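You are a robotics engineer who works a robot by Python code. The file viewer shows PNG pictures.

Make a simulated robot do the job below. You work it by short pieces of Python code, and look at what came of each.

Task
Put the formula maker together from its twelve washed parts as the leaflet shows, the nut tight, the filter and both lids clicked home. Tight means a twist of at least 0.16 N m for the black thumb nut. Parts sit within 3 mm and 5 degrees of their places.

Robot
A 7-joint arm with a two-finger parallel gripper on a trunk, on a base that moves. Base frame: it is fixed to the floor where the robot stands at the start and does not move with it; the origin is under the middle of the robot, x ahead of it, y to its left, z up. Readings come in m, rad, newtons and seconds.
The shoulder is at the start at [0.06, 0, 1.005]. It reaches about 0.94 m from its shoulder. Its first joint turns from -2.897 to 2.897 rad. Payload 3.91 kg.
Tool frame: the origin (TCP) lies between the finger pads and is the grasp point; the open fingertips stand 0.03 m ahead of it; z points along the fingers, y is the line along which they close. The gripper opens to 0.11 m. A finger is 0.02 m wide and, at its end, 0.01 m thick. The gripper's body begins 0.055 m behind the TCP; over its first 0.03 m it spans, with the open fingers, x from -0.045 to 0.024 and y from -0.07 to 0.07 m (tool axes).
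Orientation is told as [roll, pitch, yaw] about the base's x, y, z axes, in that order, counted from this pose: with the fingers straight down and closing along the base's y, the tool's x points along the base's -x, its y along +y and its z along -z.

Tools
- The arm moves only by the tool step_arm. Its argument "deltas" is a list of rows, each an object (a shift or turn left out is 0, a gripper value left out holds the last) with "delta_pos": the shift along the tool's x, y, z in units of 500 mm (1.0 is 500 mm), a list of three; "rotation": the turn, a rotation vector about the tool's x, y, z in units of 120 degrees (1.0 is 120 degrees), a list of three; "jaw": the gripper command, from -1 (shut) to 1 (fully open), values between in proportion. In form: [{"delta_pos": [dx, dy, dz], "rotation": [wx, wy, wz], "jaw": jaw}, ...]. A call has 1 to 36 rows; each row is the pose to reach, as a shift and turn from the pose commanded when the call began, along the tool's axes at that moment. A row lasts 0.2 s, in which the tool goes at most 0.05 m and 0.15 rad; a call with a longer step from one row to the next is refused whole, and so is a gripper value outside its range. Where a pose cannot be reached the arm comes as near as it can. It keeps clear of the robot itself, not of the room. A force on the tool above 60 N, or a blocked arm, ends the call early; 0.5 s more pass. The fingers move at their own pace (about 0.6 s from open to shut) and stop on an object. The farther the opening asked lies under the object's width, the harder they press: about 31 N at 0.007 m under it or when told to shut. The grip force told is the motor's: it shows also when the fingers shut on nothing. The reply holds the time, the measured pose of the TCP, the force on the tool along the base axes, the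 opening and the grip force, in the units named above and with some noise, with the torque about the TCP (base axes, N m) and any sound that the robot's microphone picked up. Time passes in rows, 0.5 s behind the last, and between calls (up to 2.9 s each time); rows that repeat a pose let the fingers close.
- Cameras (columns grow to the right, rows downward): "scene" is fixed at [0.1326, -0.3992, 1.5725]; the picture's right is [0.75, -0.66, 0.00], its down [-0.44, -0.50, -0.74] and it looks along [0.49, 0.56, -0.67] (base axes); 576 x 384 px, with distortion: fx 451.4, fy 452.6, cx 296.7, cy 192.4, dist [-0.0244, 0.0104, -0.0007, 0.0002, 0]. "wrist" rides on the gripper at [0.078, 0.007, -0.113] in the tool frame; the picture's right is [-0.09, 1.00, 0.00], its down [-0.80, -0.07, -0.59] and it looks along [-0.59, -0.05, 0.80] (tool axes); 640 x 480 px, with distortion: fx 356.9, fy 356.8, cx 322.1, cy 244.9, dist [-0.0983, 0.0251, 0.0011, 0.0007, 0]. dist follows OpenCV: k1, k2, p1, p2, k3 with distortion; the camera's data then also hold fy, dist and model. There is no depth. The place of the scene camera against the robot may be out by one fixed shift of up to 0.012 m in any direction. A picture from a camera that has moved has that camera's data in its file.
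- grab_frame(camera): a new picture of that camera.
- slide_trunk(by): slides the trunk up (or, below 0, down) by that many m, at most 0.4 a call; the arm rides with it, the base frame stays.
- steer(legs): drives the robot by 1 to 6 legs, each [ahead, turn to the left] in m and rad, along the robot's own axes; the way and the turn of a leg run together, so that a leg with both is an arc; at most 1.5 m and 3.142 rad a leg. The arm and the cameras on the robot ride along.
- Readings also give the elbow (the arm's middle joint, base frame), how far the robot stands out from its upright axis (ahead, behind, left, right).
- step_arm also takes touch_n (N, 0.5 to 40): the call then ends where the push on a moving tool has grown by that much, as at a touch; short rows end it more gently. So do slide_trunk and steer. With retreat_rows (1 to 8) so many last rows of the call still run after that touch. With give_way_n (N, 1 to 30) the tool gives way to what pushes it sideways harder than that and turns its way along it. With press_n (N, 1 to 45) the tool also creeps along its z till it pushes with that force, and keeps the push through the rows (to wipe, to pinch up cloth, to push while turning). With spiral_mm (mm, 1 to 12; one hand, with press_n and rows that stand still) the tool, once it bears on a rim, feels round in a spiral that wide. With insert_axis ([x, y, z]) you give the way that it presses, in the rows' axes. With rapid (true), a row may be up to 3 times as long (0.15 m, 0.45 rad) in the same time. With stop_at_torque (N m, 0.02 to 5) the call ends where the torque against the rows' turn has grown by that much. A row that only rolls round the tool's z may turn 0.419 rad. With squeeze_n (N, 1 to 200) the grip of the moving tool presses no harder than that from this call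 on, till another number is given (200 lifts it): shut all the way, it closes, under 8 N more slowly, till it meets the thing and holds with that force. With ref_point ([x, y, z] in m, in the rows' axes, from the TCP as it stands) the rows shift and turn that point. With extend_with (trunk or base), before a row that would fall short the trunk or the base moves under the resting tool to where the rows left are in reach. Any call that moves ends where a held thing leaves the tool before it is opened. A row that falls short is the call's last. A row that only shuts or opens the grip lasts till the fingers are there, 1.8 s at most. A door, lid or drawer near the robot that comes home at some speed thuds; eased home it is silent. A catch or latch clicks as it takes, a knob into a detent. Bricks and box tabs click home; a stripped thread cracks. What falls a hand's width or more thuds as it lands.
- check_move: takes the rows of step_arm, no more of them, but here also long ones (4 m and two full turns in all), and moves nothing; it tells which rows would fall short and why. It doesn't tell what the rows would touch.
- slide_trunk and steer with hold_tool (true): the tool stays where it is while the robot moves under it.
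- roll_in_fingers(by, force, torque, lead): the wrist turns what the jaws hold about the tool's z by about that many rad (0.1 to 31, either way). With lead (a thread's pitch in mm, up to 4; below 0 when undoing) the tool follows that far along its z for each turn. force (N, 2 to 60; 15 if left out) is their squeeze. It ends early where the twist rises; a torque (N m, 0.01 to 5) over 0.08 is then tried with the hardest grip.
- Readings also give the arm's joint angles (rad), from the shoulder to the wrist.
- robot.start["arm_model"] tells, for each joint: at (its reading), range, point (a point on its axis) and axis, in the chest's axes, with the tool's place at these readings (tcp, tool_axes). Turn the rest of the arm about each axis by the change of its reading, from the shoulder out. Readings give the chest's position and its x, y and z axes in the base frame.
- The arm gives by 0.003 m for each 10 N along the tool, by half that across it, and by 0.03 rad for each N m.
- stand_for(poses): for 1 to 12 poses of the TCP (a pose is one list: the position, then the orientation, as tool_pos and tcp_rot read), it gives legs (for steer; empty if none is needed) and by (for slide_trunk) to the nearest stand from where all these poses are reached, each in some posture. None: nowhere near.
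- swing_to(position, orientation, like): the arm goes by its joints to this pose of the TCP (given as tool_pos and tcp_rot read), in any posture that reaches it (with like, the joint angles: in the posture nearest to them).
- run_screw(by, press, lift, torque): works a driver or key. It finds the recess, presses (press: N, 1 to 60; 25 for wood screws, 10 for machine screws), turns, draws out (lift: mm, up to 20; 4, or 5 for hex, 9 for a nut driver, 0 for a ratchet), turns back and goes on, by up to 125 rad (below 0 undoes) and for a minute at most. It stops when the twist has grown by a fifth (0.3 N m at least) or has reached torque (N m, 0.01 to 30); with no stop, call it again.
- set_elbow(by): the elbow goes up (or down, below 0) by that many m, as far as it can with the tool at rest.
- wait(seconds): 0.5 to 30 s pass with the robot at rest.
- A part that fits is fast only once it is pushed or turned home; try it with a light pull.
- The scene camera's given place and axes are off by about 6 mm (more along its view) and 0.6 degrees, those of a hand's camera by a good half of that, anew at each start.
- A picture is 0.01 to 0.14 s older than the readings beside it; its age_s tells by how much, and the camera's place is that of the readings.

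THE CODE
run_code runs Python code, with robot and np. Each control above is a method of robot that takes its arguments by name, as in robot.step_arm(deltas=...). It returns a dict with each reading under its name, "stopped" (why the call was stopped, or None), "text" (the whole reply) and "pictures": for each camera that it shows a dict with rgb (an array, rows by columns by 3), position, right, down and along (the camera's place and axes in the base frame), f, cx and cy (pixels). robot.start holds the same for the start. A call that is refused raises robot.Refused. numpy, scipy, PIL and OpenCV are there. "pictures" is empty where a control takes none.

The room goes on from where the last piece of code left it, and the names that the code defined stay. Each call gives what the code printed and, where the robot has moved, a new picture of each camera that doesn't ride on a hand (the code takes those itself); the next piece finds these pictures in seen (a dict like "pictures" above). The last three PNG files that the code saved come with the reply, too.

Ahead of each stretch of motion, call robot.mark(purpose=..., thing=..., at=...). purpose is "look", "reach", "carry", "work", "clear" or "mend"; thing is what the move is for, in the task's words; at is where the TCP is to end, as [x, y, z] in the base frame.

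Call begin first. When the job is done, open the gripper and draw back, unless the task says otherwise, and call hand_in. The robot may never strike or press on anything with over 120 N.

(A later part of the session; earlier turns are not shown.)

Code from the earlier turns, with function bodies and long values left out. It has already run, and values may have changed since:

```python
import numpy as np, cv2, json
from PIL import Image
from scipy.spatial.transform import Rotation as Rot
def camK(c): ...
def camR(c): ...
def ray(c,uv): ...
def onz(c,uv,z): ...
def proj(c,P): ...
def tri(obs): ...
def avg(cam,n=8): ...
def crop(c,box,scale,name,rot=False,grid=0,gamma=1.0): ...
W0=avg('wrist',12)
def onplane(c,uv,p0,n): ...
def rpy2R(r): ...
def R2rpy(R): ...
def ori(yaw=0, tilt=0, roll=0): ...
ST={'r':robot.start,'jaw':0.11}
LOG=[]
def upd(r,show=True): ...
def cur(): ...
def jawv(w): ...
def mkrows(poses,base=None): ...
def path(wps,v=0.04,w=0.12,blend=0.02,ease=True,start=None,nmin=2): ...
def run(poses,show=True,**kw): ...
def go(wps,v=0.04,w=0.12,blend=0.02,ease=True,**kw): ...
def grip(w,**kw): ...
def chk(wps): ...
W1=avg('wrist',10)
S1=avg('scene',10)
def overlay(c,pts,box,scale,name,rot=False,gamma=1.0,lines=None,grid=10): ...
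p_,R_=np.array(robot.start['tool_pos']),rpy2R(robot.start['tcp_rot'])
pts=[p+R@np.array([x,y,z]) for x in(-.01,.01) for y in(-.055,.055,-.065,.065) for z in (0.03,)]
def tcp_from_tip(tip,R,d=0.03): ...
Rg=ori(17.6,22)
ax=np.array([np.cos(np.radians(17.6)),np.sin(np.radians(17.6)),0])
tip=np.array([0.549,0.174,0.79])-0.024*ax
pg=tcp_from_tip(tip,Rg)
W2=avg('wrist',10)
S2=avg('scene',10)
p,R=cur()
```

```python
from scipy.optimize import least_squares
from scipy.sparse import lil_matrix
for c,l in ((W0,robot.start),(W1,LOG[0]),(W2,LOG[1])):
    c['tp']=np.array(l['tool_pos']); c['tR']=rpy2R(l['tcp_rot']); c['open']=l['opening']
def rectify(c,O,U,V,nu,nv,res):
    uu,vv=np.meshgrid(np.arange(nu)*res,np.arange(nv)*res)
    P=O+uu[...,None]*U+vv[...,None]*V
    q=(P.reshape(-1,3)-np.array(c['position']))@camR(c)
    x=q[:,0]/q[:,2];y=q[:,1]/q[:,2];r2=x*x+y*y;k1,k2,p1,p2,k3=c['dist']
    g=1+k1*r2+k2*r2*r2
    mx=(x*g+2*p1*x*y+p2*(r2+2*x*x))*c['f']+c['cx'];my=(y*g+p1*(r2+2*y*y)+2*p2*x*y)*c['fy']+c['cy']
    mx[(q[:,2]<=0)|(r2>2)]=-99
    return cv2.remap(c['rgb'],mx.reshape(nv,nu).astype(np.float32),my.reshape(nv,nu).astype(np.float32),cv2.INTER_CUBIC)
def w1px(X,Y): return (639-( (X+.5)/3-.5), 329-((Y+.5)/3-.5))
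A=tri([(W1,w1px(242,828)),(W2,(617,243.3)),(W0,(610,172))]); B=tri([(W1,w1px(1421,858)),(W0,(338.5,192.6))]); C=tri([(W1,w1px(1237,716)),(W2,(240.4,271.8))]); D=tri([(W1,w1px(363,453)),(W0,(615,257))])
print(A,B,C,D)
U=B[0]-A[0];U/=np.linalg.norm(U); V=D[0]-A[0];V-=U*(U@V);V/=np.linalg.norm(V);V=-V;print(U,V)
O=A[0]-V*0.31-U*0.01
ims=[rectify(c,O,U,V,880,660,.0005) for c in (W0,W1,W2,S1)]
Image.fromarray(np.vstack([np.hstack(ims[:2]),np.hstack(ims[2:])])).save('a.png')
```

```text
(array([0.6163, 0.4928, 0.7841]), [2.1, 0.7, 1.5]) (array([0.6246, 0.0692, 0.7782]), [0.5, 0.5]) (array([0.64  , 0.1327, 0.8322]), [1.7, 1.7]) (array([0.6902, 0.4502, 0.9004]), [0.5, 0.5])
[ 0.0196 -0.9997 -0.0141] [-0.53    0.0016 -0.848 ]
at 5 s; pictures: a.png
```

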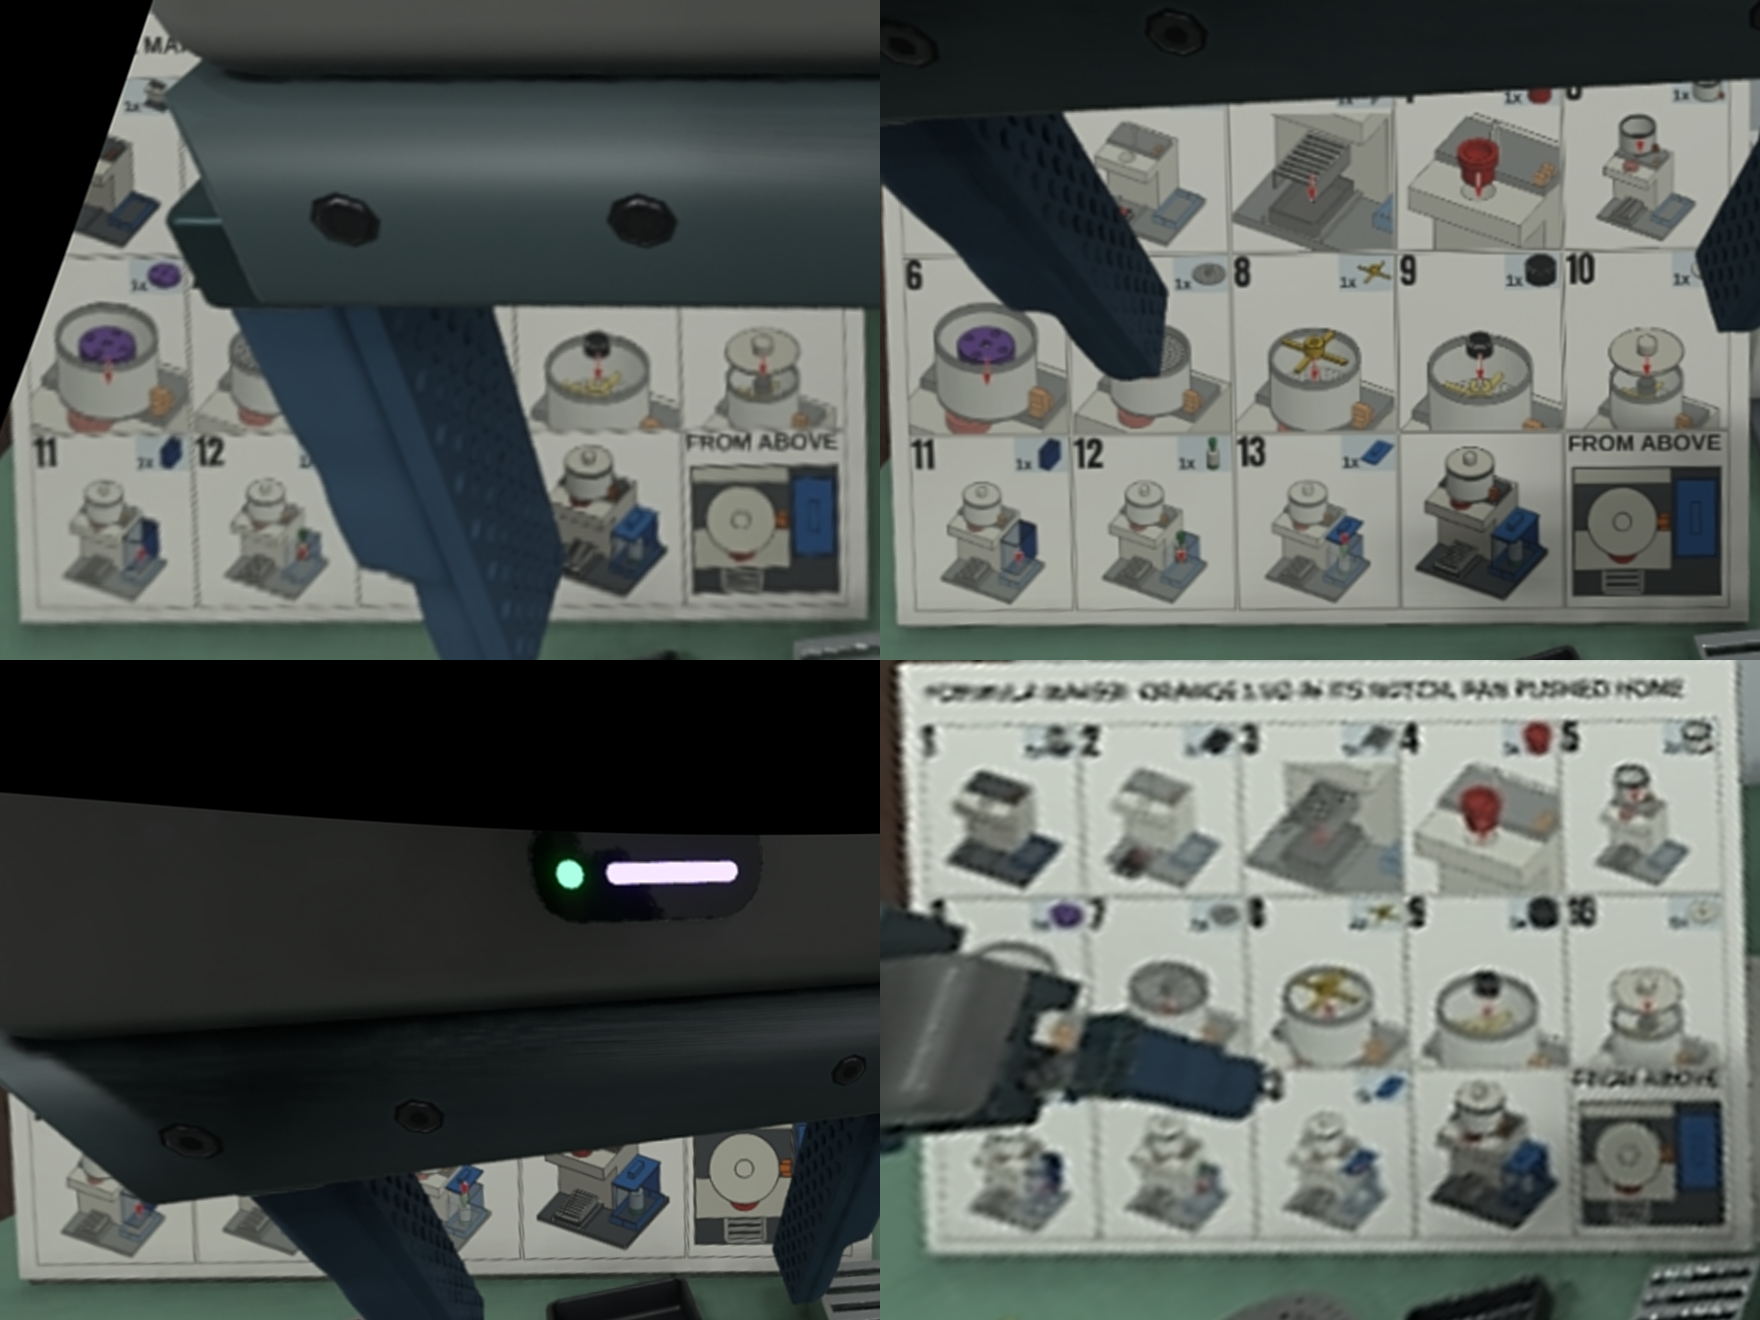

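```python
def gray(im,s=1.2): return cv2.GaussianBlur(im.astype(np.float32).mean(2),(0,0),s)
def ncc(a,b,x,y,h,s):
    t=a[y-h:y+h+1,x-h:x+h+1]
    x0,y0=max(0,x-h-s),max(0,y-h-s)
    S_=b[y0:y+h+s+1,x0:x+h+s+1]
    m=cv2.matchTemplate(S_,t,cv2.TM_CCOEFF_NORMED); j,i=np.unravel_index(m.argmax(),m.shape)
    if not(0<i<m.shape[1]-1 and 0<j<m.shape[0]-1): return None
    dx=.5*(m[j,i-1]-m[j,i+1])/(m[j,i-1]-2*m[j,i]+m[j,i+1]);dy=.5*(m[j-1,i]-m[j+1,i])/(m[j-1,i]-2*m[j,i]+m[j+1,i])
    return x0+i+h+dx,y0+j+h+dy,m[j,i]
VIEWS={'W0':W0,'W1':W1,'W2':W2,'S':S1}
G=dict(zip(VIEWS,[gray(i,1.5) for i in ims]))
OBS={}
cs=cv2.goodFeaturesToTrack(G['W1'],150,0.02,22,blockSize=15)[:,0].astype(int)
toP=lambda x,y:O+U*x*.0005+V*y*.0005
for k,(x,y) in enumerate(cs):
    if not(45<x<835 and 110<y<600) or G['W1'][y-22:y+22,x-22:x+22].mean()<70: continue
    o={'W1':proj(W1,toP(x,y))[0]}
    for v in ('W0','W2','S'):
        m=ncc(G['W1'],G[v],x,y,20,45 if v=='S' else 14)
        if m and m[2]>(0.9 if v=='S' else .93): o[v]=proj(VIEWS[v],toP(m[0],m[1]))[0]
    if len(o)>1: OBS['L%d'%k]=o
print(len(OBS),{v:sum(v in o for o in OBS.values()) for v in VIEWS})
OBS.update({
'plateFR':{'S':(435,297),'W0':(190.3,243.1)},
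'plateFL':{'S':(358.5,240.8),'W0':(315.9,232.1),'W1':(146.2,98.3),'W2':(121.5,246)},
'headFRt':{'S':(432,218.2),'W1':(6.2,233.7)},
'headFRb':{'S':(429.8,228.3),'W1':(14.5,209.7)},
'headFLb':{'S':(375.7,194.2),'W1':(137.7,206)},
'bodyFRb':{'S':(432.7,251.5),'W1':(70.8,154.7),'W0':(243.5,282.5)},
'blueFLt':{'S':(425.5,259.2),'W1':(47.3,145.8),'W0':(234.1,272.3)},
'blueFRt':{'S':(450,276.5),'W0':(199.1,274.5)},
'blueBRt':{'S':(481.5,247.8),'W1':(55,196.7)},
'hole':{'S':(413.2,193),'W1':(84.2,244)},
'grFR':{'W0':(314.9,138.4),'W2':(69.3,101.5),'S':(302.8,269.8)},
'grFL':{'W0':(353.5,130.4),'W2':(177.3,104.8),'S':(285.5,257.6)},
'grBR':{'W0':(326.4,191.1),'W2':(125.3,203.2),'S':(326.2,248.2),'W1':w1px(1502,864)},
'grBL':{'W0':(361.6,184.1),'S':(309.2,237.5),'W1':w1px(1342,881)},
'grlegR':{'W0':(316.5,132.8),'W2':(87.5,72.3),'S':(303,276)},
'grlegL':{'W0':(351.4,126),'W2':(183,75.5),'S':(286.3,264.3)},
})
# finger-tip corners: opening, side, x-sign, pixel
FING=[(.1099,-1,1,(183.5,184)),(.1099,-1,-1,(195.3,220.3)),(.1099,1,1,(444.8,162.6)),(.1099,1,-1,(440.4,201.3)),
      (.0804,-1,1,(216.5,180.7)),(.0804,-1,-1,(226.4,218)),(.0804,1,1,(410.3,164.8)),(.0804,1,-1,(407.1,204.5))]
CO=np.array([0.0785,0.007,-0.1125]); CR=rpy2R(LOG[1]['tcp_rot']).T@camR(W2)
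CR=Rot.from_matrix([c['tR'].T@camR(c) for c in (W0,W1,W2)]).mean().as_matrix()
def fproj(c,pos,Rm,P):
    q=(np.atleast_2d(P)-pos)@Rm
    x=q[:,0]/q[:,2];y=q[:,1]/q[:,2];r2=x*x+y*y;k1,k2,p1,p2,k3=c['dist'];g=1+k1*r2+k2*r2*r2
    return np.c_[(x*g+2*p1*x*y+p2*(r2+2*x*x))*c['f']+c['cx'],(y*g+p1*(r2+2*y*y)+2*p2*x*y)*c['fy']+c['cy']]
rv=lambda v:Rot.from_rotvec(v).as_matrix()
def toolpose(c,mode):
    if mode=='cam':
        Rt=camR(c)@CR.T; return np.array(c['position'])-Rt@CO,Rt
    return c['tp'],c['tR']
def BA(mode,sp=0.0003,sr=0.0004,fing=True,verbose=True):
    names=list(OBS); wv=[v for v in VIEWS if v!='S']
    P0=np.array([tri([(VIEWS[v],uv) for v,uv in OBS[n].items()])[0] for n in names])
    idx={v:[i for i,n in enumerate(names) if v in OBS[n]] for v in VIEWS}
    uvs={v:np.array([OBS[names[i]][v] for i in idx[v]],float).reshape(-1,2) for v in VIEWS}
    sg={v:np.array([.35 if names[i][0]=='L' else .6 for i in idx[v]])[:,None] for v in VIEWS}
    nb=15+6*len(wv); TP={v:toolpose(VIEWS[v],mode) for v in wv}; SR=camR(VIEWS['S'])
    def poses(x):
        out={'S':(np.array(VIEWS['S']['position'])+x[6:9],rv(x[9:12])@SR)}
        for k,v in enumerate(wv):
            e=x[15+6*k:21+6*k]; tp,tR=TP[v]; tR=rv(e[3:])@tR
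            out[v]=(tp+e[:3]+tR@(CO+x[:3]),tR@rv(x[3:6])@CR)
        return out
    def res(x):
        P=x[nb:].reshape(-1,3); ps=poses(x); r=[]
        for v in VIEWS:
            if len(idx[v]): r.append(((fproj(VIEWS[v],*ps[v],P[idx[v]])-uvs[v])/sg[v]).ravel())
        if fing:
            Q=np.array([[s*(0.01+x[12]),sd*(op/2+x[13]),0.03+x[14]] for op,sd,s,uv in FING])
            r.append(((fproj(W0,CO+x[:3],rv(x[3:6])@CR,Q)-np.array([f[3] for f in FING]))/.5).ravel())
        r+= [x[:3]/.003,x[3:6]/.005,x[6:9]/.01,x[9:12]/.01,x[12:15]/np.array([.001,.001,.002])]
        for k in range(len(wv)): e=x[15+6*k:21+6*k]; r+=[e[:3]/sp,e[3:]/sr]
        return np.concatenate(r)
    x0=np.r_[np.zeros(nb),P0.ravel()]
    s=least_squares(res,x0,loss='soft_l1',x_scale=1e-3,max_nfev=40); x=s.x
    cov=np.linalg.inv(s.jac.T@s.jac); sd=np.sqrt(np.diag(cov))
    if verbose:
        print(mode,'cost',round(s.cost,1),'n',len(s.fun)-len(x)); print(' wrist',x[:6]*1000,'sd',sd[:6]*1000); print(' scene',x[6:12]*1000,'fing',x[12:15]*1000)
        for k,v in enumerate(wv): print(' ',v,x[15+6*k:21+6*k]*1000)
    return x,dict(zip(names,x[nb:].reshape(-1,3))),poses(x)
for mode in ('cam','read'):
    x,PT,ps=BA(mode)
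    print({k:np.round(v,4).tolist() for k,v in PT.items() if k[0]!='L'})
```

```text
103 {'W0': 52, 'W1': 103, 'W2': 9, 'S': 89}
cam cost 27.3 n 251
 wrist [-4.9619  2.2247  3.4501 -3.446  -2.7645 -4.6231] sd [0.7631 0.3348 1.3637 1.7681 2.2347 1.6278]
 scene [-4.9219  4.8437  2.9444 -1.7013  3.6917  3.8353] fing [-0.5417  0.9327 -1.2687]
  W0 [ 0.023   0.4757 -0.026   0.1257  0.0138  0.2343]
  W1 [ 0.0364 -1.6006  0.577  -0.1478 -0.0746 -0.0338]
  W2 [-0.056   0.0375 -0.4136  0.0328  0.0345 -0.147 ]
{'plateFR': [0.694, -0.1763, 0.7936], 'plateFL': [0.6909, 0.0341, 0.7929], 'headFRt': [0.73, -0.1053, 0.9459], 'headFRb': [0.7308, -0.1063, 0.9161], 'headFLb': [0.7281, 0.0335, 0.9155], 'bodyFRb': [0.784, -0.1035, 0.7982], 'blueFLt': [0.7465, -0.1094, 0.8128], 'blueFRt': [0.7469, -0.1716, 0.8123], 'blueBRt': [0.867, -0.1715, 0.8113], 'hole': [0.7604, -0.0357, 0.9452], 'grFR': [0.5318, 0.0488, 0.8059], 'grFL': [0.5257, 0.0999, 0.8058], 'grBR': [0.61, 0.0581, 0.806], 'grBL': [0.6053, 0.1088, 0.804], 'grlegR': [0.5317, 0.0496, 0.7821], 'grlegL': [0.5262, 0.0981, 0.7817]}
read cost 21.1 n 251
 wrist [-5.5119  1.8088  7.791  -5.7052 -4.0684 -4.6138] sd [0.7147 0.3099 1.6426 1.5345 2.6026 1.4076]
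 scene [-5.2229  1.5255  0.5868 -0.1704  0.996   4.5712] fing [-0.6406  0.4478  1.6483]
  W0 [-0.0624 -0.0267 -0.0489  0.0664  0.0646  0.0403]
  W1 [ 0.3642  0.0941  0.0508 -0.0293 -0.0995 -0.043 ]
  W2 [-0.1998 -0.0661 -0.0024 -0.0309 -0.003   0.029 ]
{'plateFR': [0.6995, -0.1765, 0.7879], 'plateFL': [0.6962, 0.035, 0.7871], 'headFRt': [0.7351, -0.1053, 0.9415], 'headFRb': [0.7361, -0.1063, 0.9115], 'headFLb': [0.733, 0.0343, 0.9112], 'bodyFRb': [0.79, -0.1032, 0.7929], 'blueFLt': [0.7521, -0.1092, 0.8076], 'blueFRt': [0.7527, -0.1718, 0.8068], 'blueBRt': [0.8737, -0.1716, 0.806], 'hole': [0.7656, -0.0353, 0.941], 'grFR': [0.5359, 0.0498, 0.8001], 'grFL': [0.5299, 0.1013, 0.8001], 'grBR': [0.6148, 0.0591, 0.8003], 'grBL': [0.6097, 0.1102, 0.7992], 'grlegR': [0.5359, 0.0506, 0.7761], 'grlegL': [0.5304, 0.0996, 0.7757]}
at 5 s; pictures: none, as the robot has not moved
```

```python
for l in [robot.start]+LOG: print(l['chest position'],l['robot x, y, heading'],l['trunk travel left (down, up)'])
SOL={m:BA(m,verbose=False) for m in ('cam','read')}
def cal(c,mode='read'):
    x=SOL[mode][0]; d=dict(c)
    if 'tp' in c:
        tp,tR=toolpose(c,mode); pos=tp+tR@(CO+x[:3]); Rm=tR@rv(x[3:6])@CR
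    else: pos=np.array(c['position'])+x[6:9]; Rm=rv(x[9:12])@camR(c)
    d['position']=pos; d['right'],d['down'],d['along']=Rm.T; return d
for m in ('cam','read'):
    a,b,w1,s=cal(W0,m),cal(W2,m),cal(W1,m),cal(S1,m)
    Q=[tri([(a,u),(b,v)])[0] for u,v in [((381,122.5),(256,96.9)),((424.3,107),(375,84.9)),((438.3,164),(371.5,198.1)),((399.7,178.3),(286.5,206.5))]]
    print(m,np.array(Q)); zr=np.mean([q[2] for q in Q])
    Q=np.array([onz(b,v,zr) for v in [(256,96.9),(375,84.9),(371.5,198.1),(286.5,206.5)]]); print(Q,Q.mean(0),np.linalg.norm(Q-np.roll(Q,1,0),axis=1),np.degrees(np.arctan2(*(Q[2]+Q[3]-Q[0]-Q[1])[1::-1])))
    print('bottom',[onplane(b,v,Q[0],Q[3]-Q[0]) for v in [(260.1,75.1),(369.9,64.1)]])
    zp=SOL[m][1]['plateFL'][2]; print('plate',zp, 'tool',toolpose(W2,m)[0])
    print('railL inner bottom front (hidden), outer bottom',onz(b,(81,246.3),zp),onz(b,(111,292),zp),' railR inner bottom',onz(b,(5.5,249.3),zp),onz(b,(42.5,287.5),zp))
    print('W1 railR inner bottom',onz(w1,(58,103.3),zp),onz(w1,(64.5,109.5),zp),onz(w1,(97,153),zp),'railL outer bottom',onz(w1,(118,101),zp),onz(w1,(146,152),zp))
    print('railL top back corners',tri([(w1,(141,154.4)),(b,(104.3,294.8))]),'railR top back',tri([(w1,(96.3,155.6)),(b,(40.3,290.7))]))
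    print('wall line',onz(b,(60,288.5),zp),onz(w1,(120,153),zp),onz(w1,(80,154.3),zp),onz(a,(280,279.5),zp))
```

```text
[0.0002, 0.0008, 1.0055] [0.0017, -0.0007, 0.003] [-0.45, 0.16]
[0.0001, 0.0008, 1.0055] [0.0017, -0.0007, 0.003] [-0.45, 0.16]
[0.0003, 0.0009, 1.0055] [0.0017, -0.0007, 0.003] [-0.45, 0.16]
[0.0002, 0.0008, 1.0055] [0.0017, -0.0007, 0.003] [-0.45, 0.16]
[0.0002, 0.0008, 1.0055] [0.0017, -0.0007, 0.003] [-0.45, 0.16]
cam [[0.5182 0.1362 0.8015]
 [0.5029 0.1924 0.7977]
 [0.5832 0.218  0.801 ]
 [0.601  0.1633 0.8023]]
[[0.5191 0.1365 0.8006]
 [0.5011 0.1913 0.8006]
 [0.5836 0.2188 0.8006]
 [0.6032 0.1638 0.8006]] [0.5517 0.1776 0.8006] [0.0884 0.0576 0.0869 0.0584] 18.201697078932064
bottom [array([0.5188, 0.1373, 0.7824]), array([0.5014, 0.191 , 0.7824])]
plate 0.7929144629339023 tool [0.515  0.1623 0.8781]
railL inner bottom front (hidden), outer bottom [ 0.6982 -0.0017  0.7929] [ 0.7957 -0.0019  0.7929]  railR inner bottom [ 0.7152 -0.0718  0.7929] [ 0.797  -0.0736  0.7929]
W1 railR inner bottom [ 0.6954 -0.0698  0.7929] [ 0.7052 -0.0676  0.7929] [ 0.7862 -0.067   0.7929] railL outer bottom [0.6941 0.0019 0.7929] [0.7861 0.0018 0.7929]
railL top back corners (array([ 0.7781, -0.0008,  0.8036]), [0.5, 0.5]) railR top back (array([ 0.7781, -0.0628,  0.8041]), [1.3, 1.3])
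wall line [ 0.7962 -0.0552  0.7929] [ 0.7873 -0.035   0.7929] [ 0.7882 -0.0921  0.7929] [ 0.7873 -0.0398  0.7929]
read [[0.5224 0.1382 0.7958]
 [0.5068 0.1948 0.7922]
 [0.5879 0.2206 0.7954]
 [0.6058 0.1656 0.7965]]
[[0.5231 0.1384 0.795 ]
 [0.5052 0.1936 0.795 ]
 [0.5883 0.2212 0.795 ]
 [0.6078 0.1658 0.795 ]] [0.5561 0.1798 0.795 ] [0.089  0.0581 0.0876 0.0588] 18.13938596966409
bottom [array([0.5228, 0.1392, 0.7766]), array([0.5054, 0.1933, 0.7768])]
plate 0.7871063020400294 tool [0.5162 0.1635 0.8772]
railL inner bottom front (hidden), outer bottom [ 0.7025 -0.0005  0.7871] [ 0.8001 -0.0007  0.7871]  railR inner bottom [ 0.7191 -0.0706  0.7871] [ 0.8009 -0.0724  0.7871]
W1 railR inner bottom [ 0.7013 -0.072   0.7871] [ 0.7112 -0.0697  0.7871] [ 0.7932 -0.0691  0.7871] railL outer bottom [0.7    0.0003 0.7871] [0.7931 0.0002 0.7871]
railL top back corners (array([ 0.7867, -0.0022,  0.7964]), [0.5, 0.5]) railR top back (array([ 0.7876, -0.0657,  0.7962]), [0.4, 0.4])
wall line [ 0.8002 -0.0541  0.7871] [ 0.7942 -0.0369  0.7871] [ 0.7951 -0.0944  0.7871] [ 0.7938 -0.0386  0.7871]
at 5 s; pictures: none, as the robot has not moved
```

```python
def snap(name=None,n=8):
    c=avg('wrist',n); r=ST['r']; c['tp']=np.array(r['tool_pos']); c['tR']=rpy2R(r['tcp_rot']); c['open']=r['opening']
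    print('cam-read offset mm',(toolpose(c,'cam')[0]-c['tp'])*1000); return c
p,R=cur(); tipc=p+R[:,2]*.03
Rg=ori(18.1,27); pg=tcp_from_tip(tipc+[0.0028,0.0044,-0.058],Rg); print(pg)
r=go([(pg,Rg,0.074)],v=0.025)
W3=snap()
crop(W3,(0,0,640,330),3,'a.png',gamma=.7,grid=20)
```

```text
[0.5169 0.1671 0.8184]
t 6.9 pos [0.5183, 0.1664, 0.817] rpy [ -0.2 -27.1  18.3] F [0.4, 0.0, 0.7] T [0.01, -0.03, -0.02] open 0.0749 grip 0.1 stop: None
    joint angles: [-0.436, 0.546, -0.094, 2.217, -0.271, -0.096, 0.323]
    joints allow a turn about the tool's z of: [5.061, -4.712]
cam-read offset mm [-0.4395 -0.0995  0.648 ]
at 7 s; pictures: scene, a.png
```

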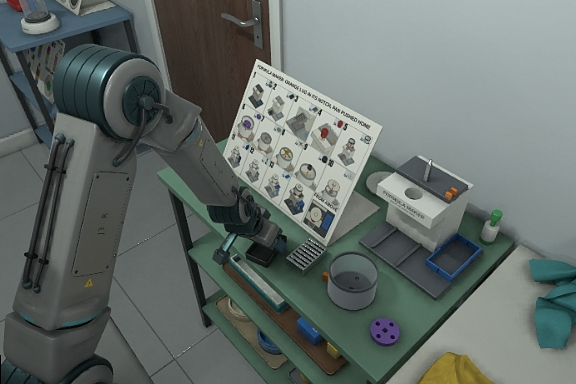

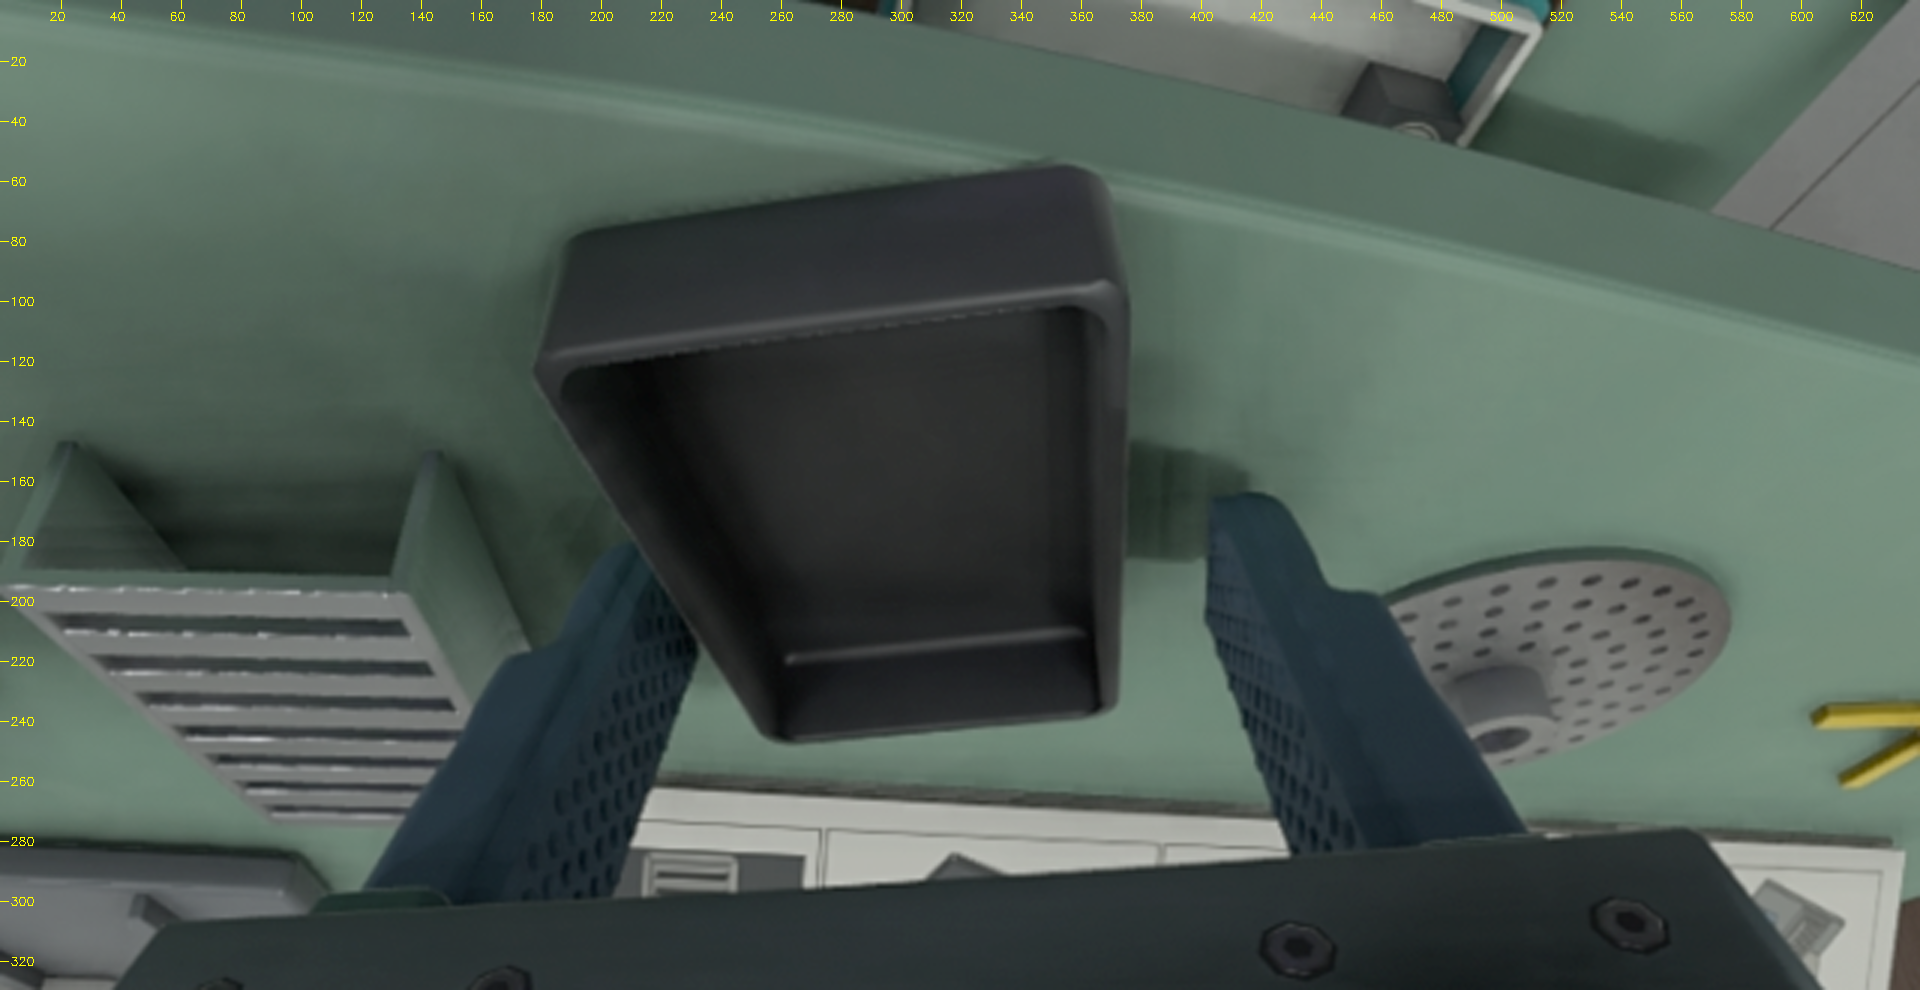

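```python
crop(W3,(0,135,240,315),7,'a.png',gamma=.6,grid=10)
crop(W3,(440,170,640,310),7,'b.png',gamma=.7,grid=10)
crop(W3,(165,45,425,260),6,'c.png',gamma=.5,grid=10)
```

```text
at 7 s; pictures: a.png, b.png, c.png
```

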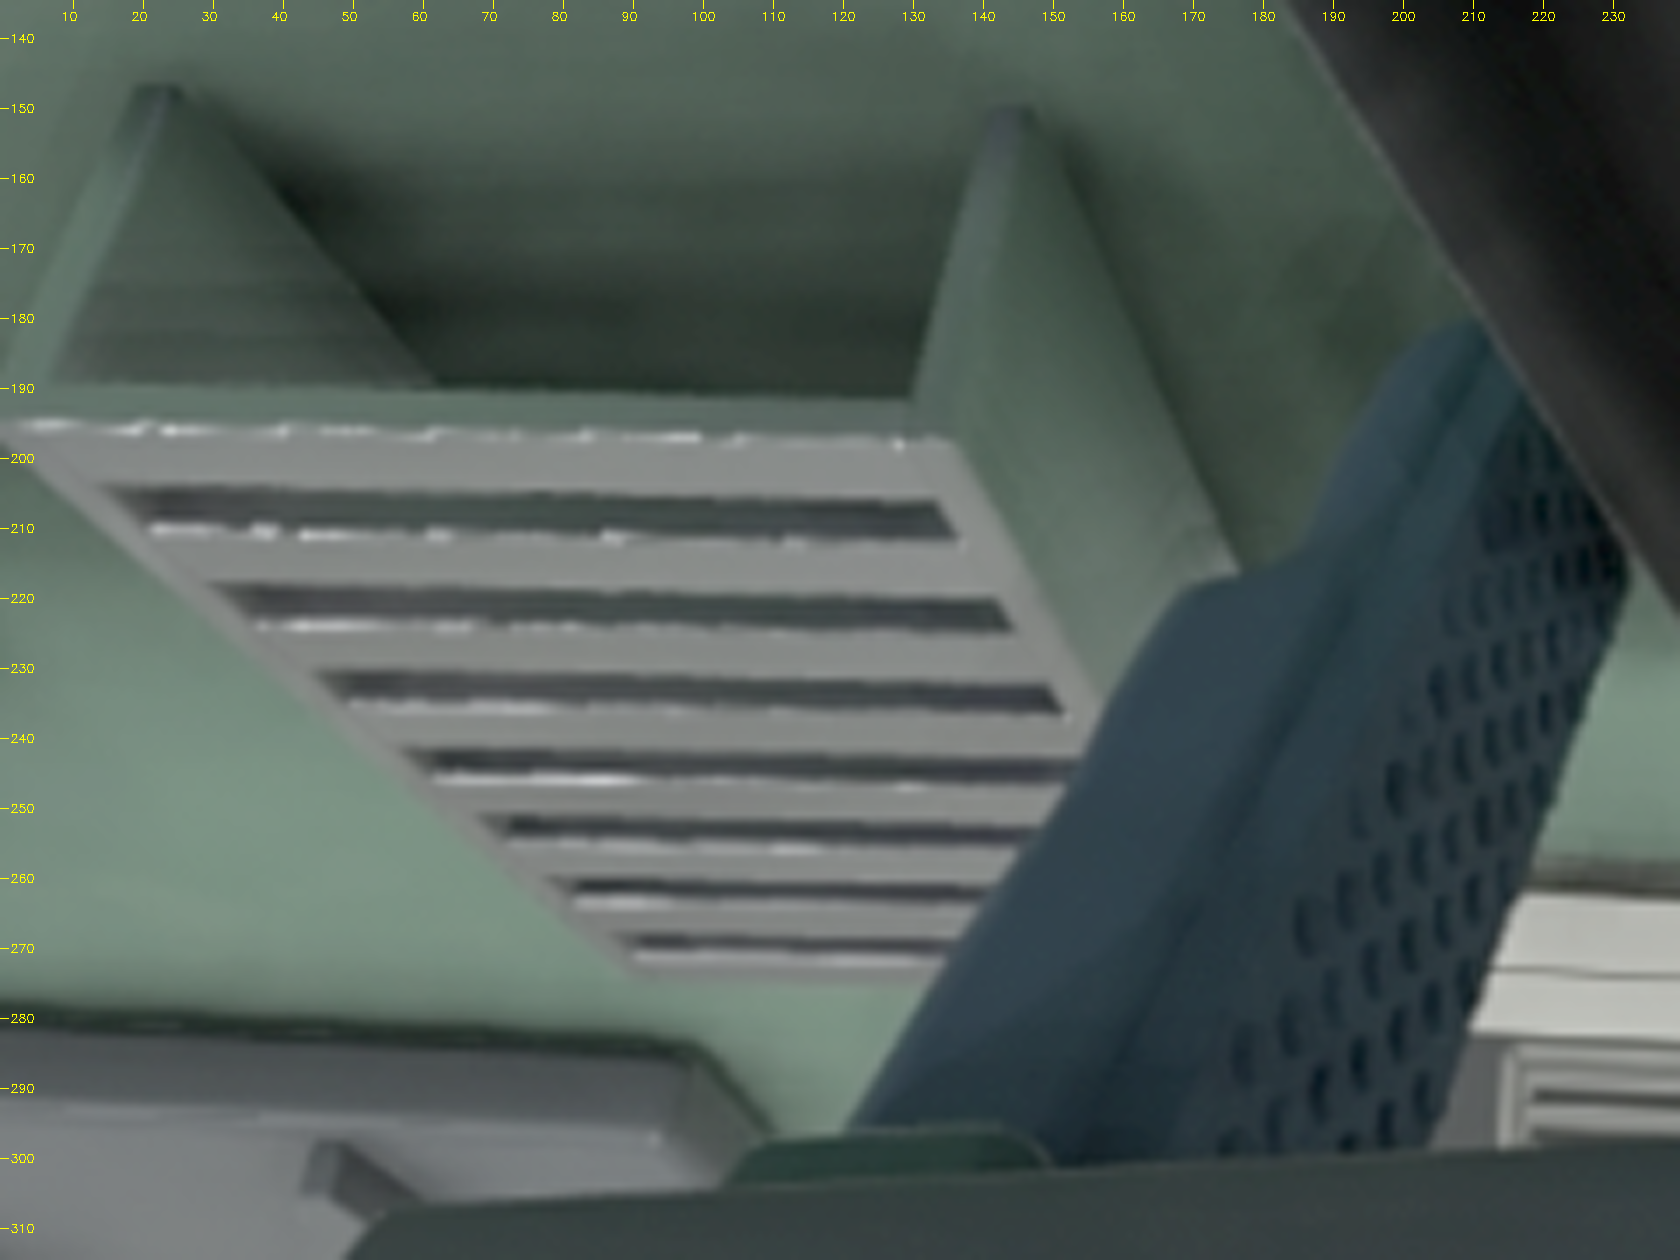

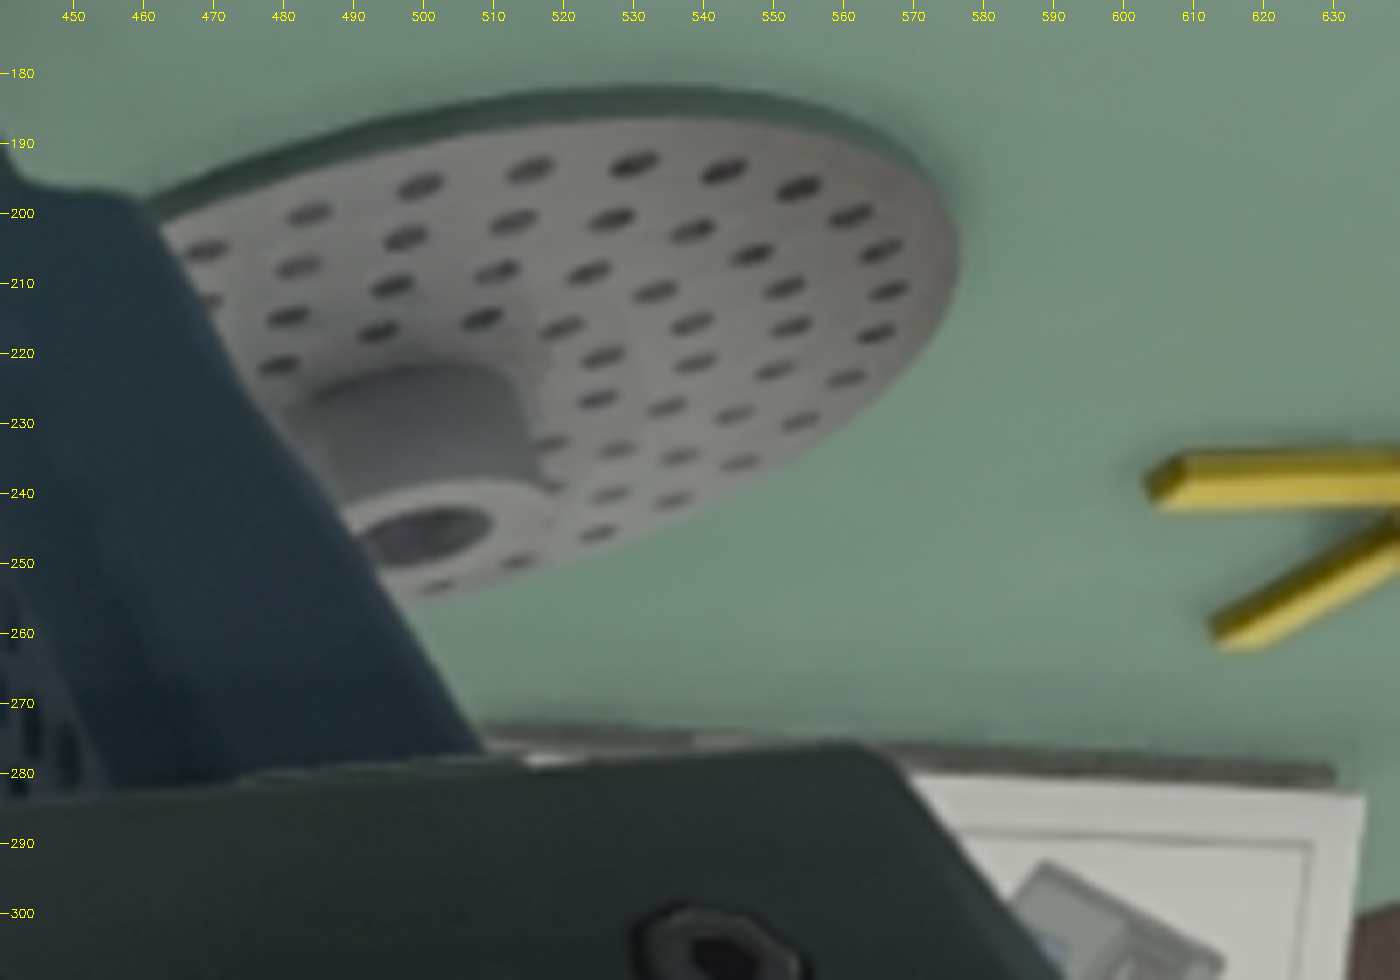

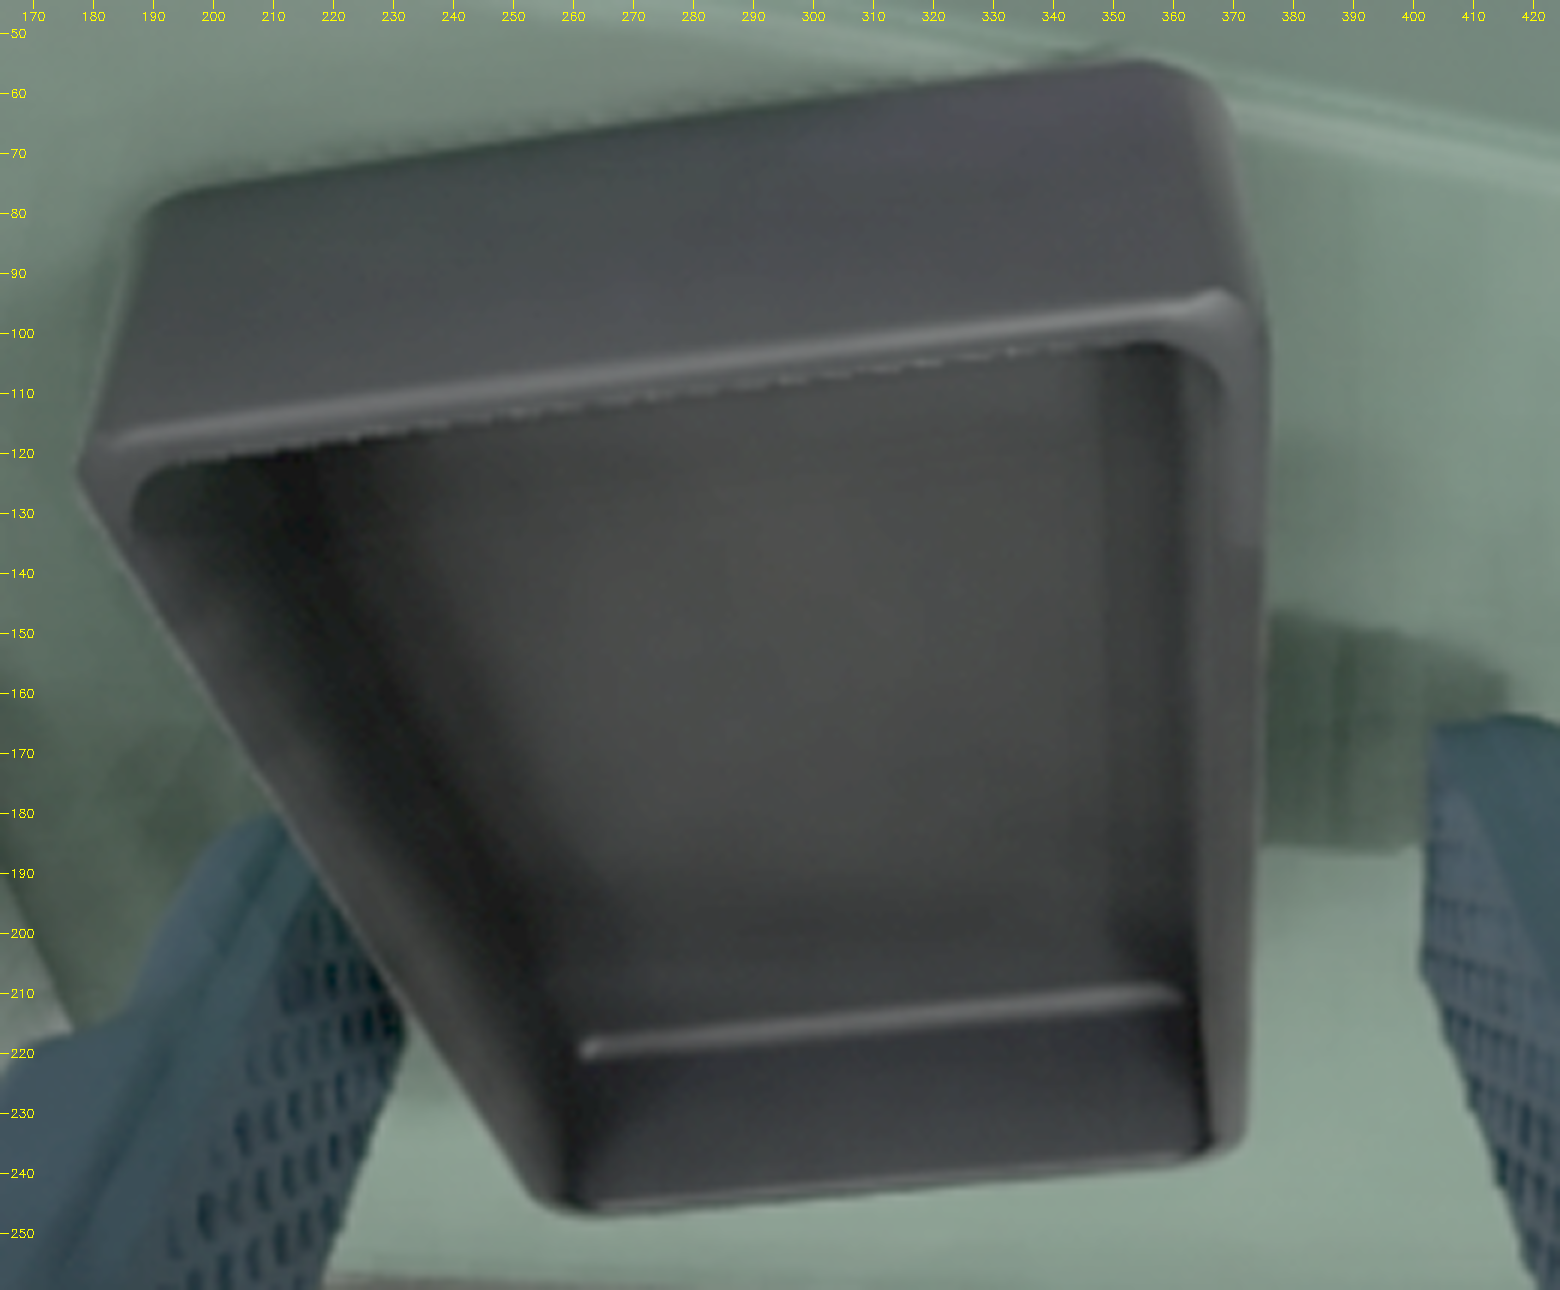

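```python
VIEWS['W3']=W3
OBS['grFL']['W3']=(136.3,197.6); OBS['grBR']['W3']=(90.3,274.2); OBS['grlegR']['W3']=(22.3,146.6); OBS['grlegL']['W3']=(143.8,149.3); OBS['plateFL']['W3']=(93.8,297)
OBS['lfc']={'W2':(610.2,249.3),'W3':(626.8,290.2),'W1':w1px(264,809)}
OBS['lfm']={'W2':(573.5,249.2),'W3':(588.8,292.6)}
OBS['hub']={'W2':(478.2,180),'W3':(500.3,246.2)}
def px(X,Y,box,s): return (box[0]+X/s-.5,box[1]+Y/s-.5)
for i,(a,b) in enumerate([((615,160),(420,185)),((693,146),(530,169)),((770,140),(634,163)),((839,147),(724,171)),((897,167),(799,188)),((943,196),(850,215)),((972,234),(881,250)),((986,277),(889,291)),((986,322),(876,334)),((607,311),(378,332)),((682,298),(482,318))]):
    OBS['Ld%d'%i]={'W2':px(*a,(370,100),6),'W3':px(*b,(440,170),7)}
FING+=[(.0749,1,1,(403.6,165.4)),(.0749,1,-1,(401.2,205.3)),(.0749,-1,-1,(232.3,217.5))]
SOL={m:BA(m) for m in ('cam','read')}
for m in ('cam','read'):
    PT=SOL[m][1]; print(m,{k:np.round(v,4).tolist() for k,v in PT.items() if k in('plateFL','hub','Ld0','Ld8','grlegL','grlegR','grFL','headFLb')})
    b,c=cal(W2,m),cal(W3,m); zr=PT['grlegL'][2]+0.018
    tp,tR=toolpose(W3,m); Rz=Rot.from_euler('z',R2rpy(tR)[2]).as_matrix(); tipc=tp+tR[:,2]*(.03+SOL[m][0][14])
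    print([np.round(Rz.T@(tri([(b,u),(c,v)])[0]-tipc),4) for u,v in [((256,96.9),(175,118.5)),((375,84.9),(376,92)),((371.5,198.1),(372,237)),((286.5,206.5),(254,248))]])
    print([np.round(Rz.T@(onz(c,v,zr)-tipc),4) for v in [(182,133),(250,240.5),(376,110),(372.2,230),(310,243.6)]], [np.round(Rz.T@(onz(c,v,zr-.018)-tipc),4) for v in [(200,75.3),(340,55.5)]])
```

```text
cam cost 35.2 n 283
 wrist [-4.6607  2.0757  3.2532 -4.1177 -3.9762 -5.341 ] sd [0.6772 0.343  1.3843 1.8363 2.0588 1.5732]
 scene [-5.1794  4.45    2.9115 -1.2788  2.7134  4.7115] fing [-0.4681  1.0062 -1.3632]
  W0 [-0.0293  0.6705 -0.0479  0.1013  0.0529  0.3405]
  W1 [ 0.0456 -1.1742  0.8336 -0.1267 -0.0781 -0.0456]
  W2 [ 0.2081  0.5754 -0.2788  0.109  -0.0348 -0.23  ]
  W3 [-0.2304 -0.4698 -0.0335 -0.0365  0.0415  0.028 ]
read cost 28.6 n 283
 wrist [-5.1923  1.8154  7.4067 -5.469  -4.667  -5.148 ] sd [0.6572 0.2948 1.7605 1.3899 2.4074 1.3898]
 scene [-4.6457  2.0893  0.425  -0.2919  0.906   5.2402] fing [-0.56    0.6193  1.5877]
  W0 [-0.0952  0.0113 -0.1828  0.0335  0.1298  0.0432]
  W1 [ 0.4461  0.1075  0.193  -0.0205 -0.1416 -0.0319]
  W2 [-0.023   0.015   0.3228  0.0211 -0.0872  0.0755]
  W3 [-0.1464 -0.1433 -0.3449 -0.0189  0.0672 -0.0485]
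cam {'plateFL': [0.6905, 0.0347, 0.7941], 'headFLb': [0.7283, 0.034, 0.916], 'grFL': [0.5264, 0.1003, 0.8054], 'grlegR': [0.5322, 0.0502, 0.7822], 'grlegL': [0.5263, 0.0987, 0.7821], 'hub': [0.5561, 0.2869, 0.796], 'Ld0': [0.5238, 0.2642, 0.7854], 'Ld8': [0.5343, 0.319, 0.7853]}
[array([-0.0348, -0.0352,  0.0044]), array([ 0.1406,  0.061 , -0.2234]), array([ 0.1341,  0.0369, -0.0449]), array([ 0.0991, -0.0434, -0.0208])]
[array([-0.0495, -0.0371,  0.008 ]), array([ 0.0255, -0.0344,  0.008 ]), array([-0.0516,  0.0231,  0.008 ]), array([0.0235, 0.0258, 0.008 ]), array([ 0.0335, -0.0053,  0.008 ])] [array([-0.0562, -0.0312, -0.01  ]), array([-0.0581,  0.0138, -0.01  ])]
read {'plateFL': [0.6948, 0.0353, 0.7894], 'headFLb': [0.7324, 0.0345, 0.9121], 'grFL': [0.5299, 0.1013, 0.8005], 'grlegR': [0.5357, 0.0509, 0.7772], 'grlegL': [0.5298, 0.0997, 0.7772], 'hub': [0.5601, 0.2891, 0.7913], 'Ld0': [0.5278, 0.2665, 0.7803], 'Ld8': [0.5383, 0.3217, 0.7804]}
[array([-0.0343, -0.0344,  0.0046]), array([ 0.1392,  0.061 , -0.2202]), array([ 0.1336,  0.037 , -0.0443]), array([ 0.0982, -0.0426, -0.0202])]
[array([-0.0478, -0.0376,  0.0063]), array([ 0.0284, -0.035 ,  0.0063]), array([-0.0499,  0.0231,  0.0063]), array([0.0264, 0.0259, 0.0063]), array([ 0.0365, -0.0056,  0.0063])] [array([-0.0545, -0.0316, -0.0117]), array([-0.0564,  0.0137, -0.0117])]
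at 7 s; pictures: none, as the robot has not moved
```

```python
S3=avg('scene',10)
a=crop(S2,(200,190,340,300),6,'a.png',gamma=.6,grid=10); b=crop(S3,(200,190,340,300),6,'a.png',gamma=.6,grid=10)
Image.fromarray(np.hstack([a,b])).save('a.png')
print(LOG[-1]['text'])
st=(np.array(LOG[-2]['tool_pos']),rpy2R(LOG[-2]['tcp_rot']))
j=ST['jaw'];ST['jaw']=.08
for q in path([(pg,Rg,0.074)],v=0.025,start=st): print(q[0],np.degrees(R2rpy(q[1])),q[2])
for q in mkrows(path([(pg,Rg,0.074)],v=0.025,start=st),st): print(q)
ST['jaw']=j
```

```text
t: 6.9
tool_pos: [0.5183, 0.1664, 0.817]
tcp_rot: [-0.003, -0.473, 0.319]
ft_force: [0.4, 0.0, 0.7]
ft_torque: [0.01, -0.03, -0.02]
opening: 0.0749
grasp_force: 0.1
joint angles: [-0.436, 0.546, -0.094, 2.217, -0.271, -0.096, 0.323]
elbow: [0.2689, 0.0935, 1.3124]
joints allow a turn about the tool's z of: [5.061, -4.712]
trunk travel left (down, up): [-0.45, 0.16]
robot x, y, heading: [0.0017, -0.0007, 0.003]
stands out: [0.554, 0.25, 0.258, 0.258]
chest position: [0.0003, 0.0008, 1.0055]
chest axes: [[1.0, 0.0, -0.0001], [0.0, 1.0, 0.0], [0.0001, 0.0, 1.0]]
[0.5164 0.1639 0.8726] [  0.003  -22.5232  17.316 ] 0.0795
[0.5165 0.1648 0.8578] [  0.0088 -23.7441  17.5271] 0.078
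[0.5167 0.1659 0.8381] [  0.009  -25.3721  17.8115] 0.076
[0.5169 0.1668 0.8234] [  0.0031 -26.593   18.0275] 0.0745
[0.5169 0.1671 0.8184] [ -0.  -27.   18.1] 0.074
{'delta_pos': [0.003450495737086227, 0.0005281763733582001, 0.009223312753125348], 'rotation': [-0.000246549178861541, -0.0033914851910225243, -0.0005395525917075121], 'jaw': 0.44545454545454555}
{'delta_pos': [0.013801982948344553, 0.0021127054934328283, 0.03689325101250177], 'rotation': [-0.0009861967154461636, -0.013565940764089946, -0.002158210366829853], 'jaw': 0.4181818181818182}
{'delta_pos': [0.027603965896689175, 0.00422541098686571, 0.07378650202500377], 'rotation': [-0.001972393430892342, -0.02713188152817985, -0.0043164207336597385], 'jaw': 0.38181818181818183}
{'delta_pos': [0.0379554531079477, 0.005809940106940403, 0.10145644028438011], 'rotation': [-0.002712040967476953, -0.03730633710124735, -0.005935078508782088], 'jaw': 0.3545454545454545}
{'delta_pos': [0.04140594884503399, 0.006338116480298657, 0.11067975303750567], 'rotation': [-0.0029585901463385035, -0.040697822292269835, -0.006474631100489615], 'jaw': 0.34545454545454546}
at 7 s; pictures: a.png
```

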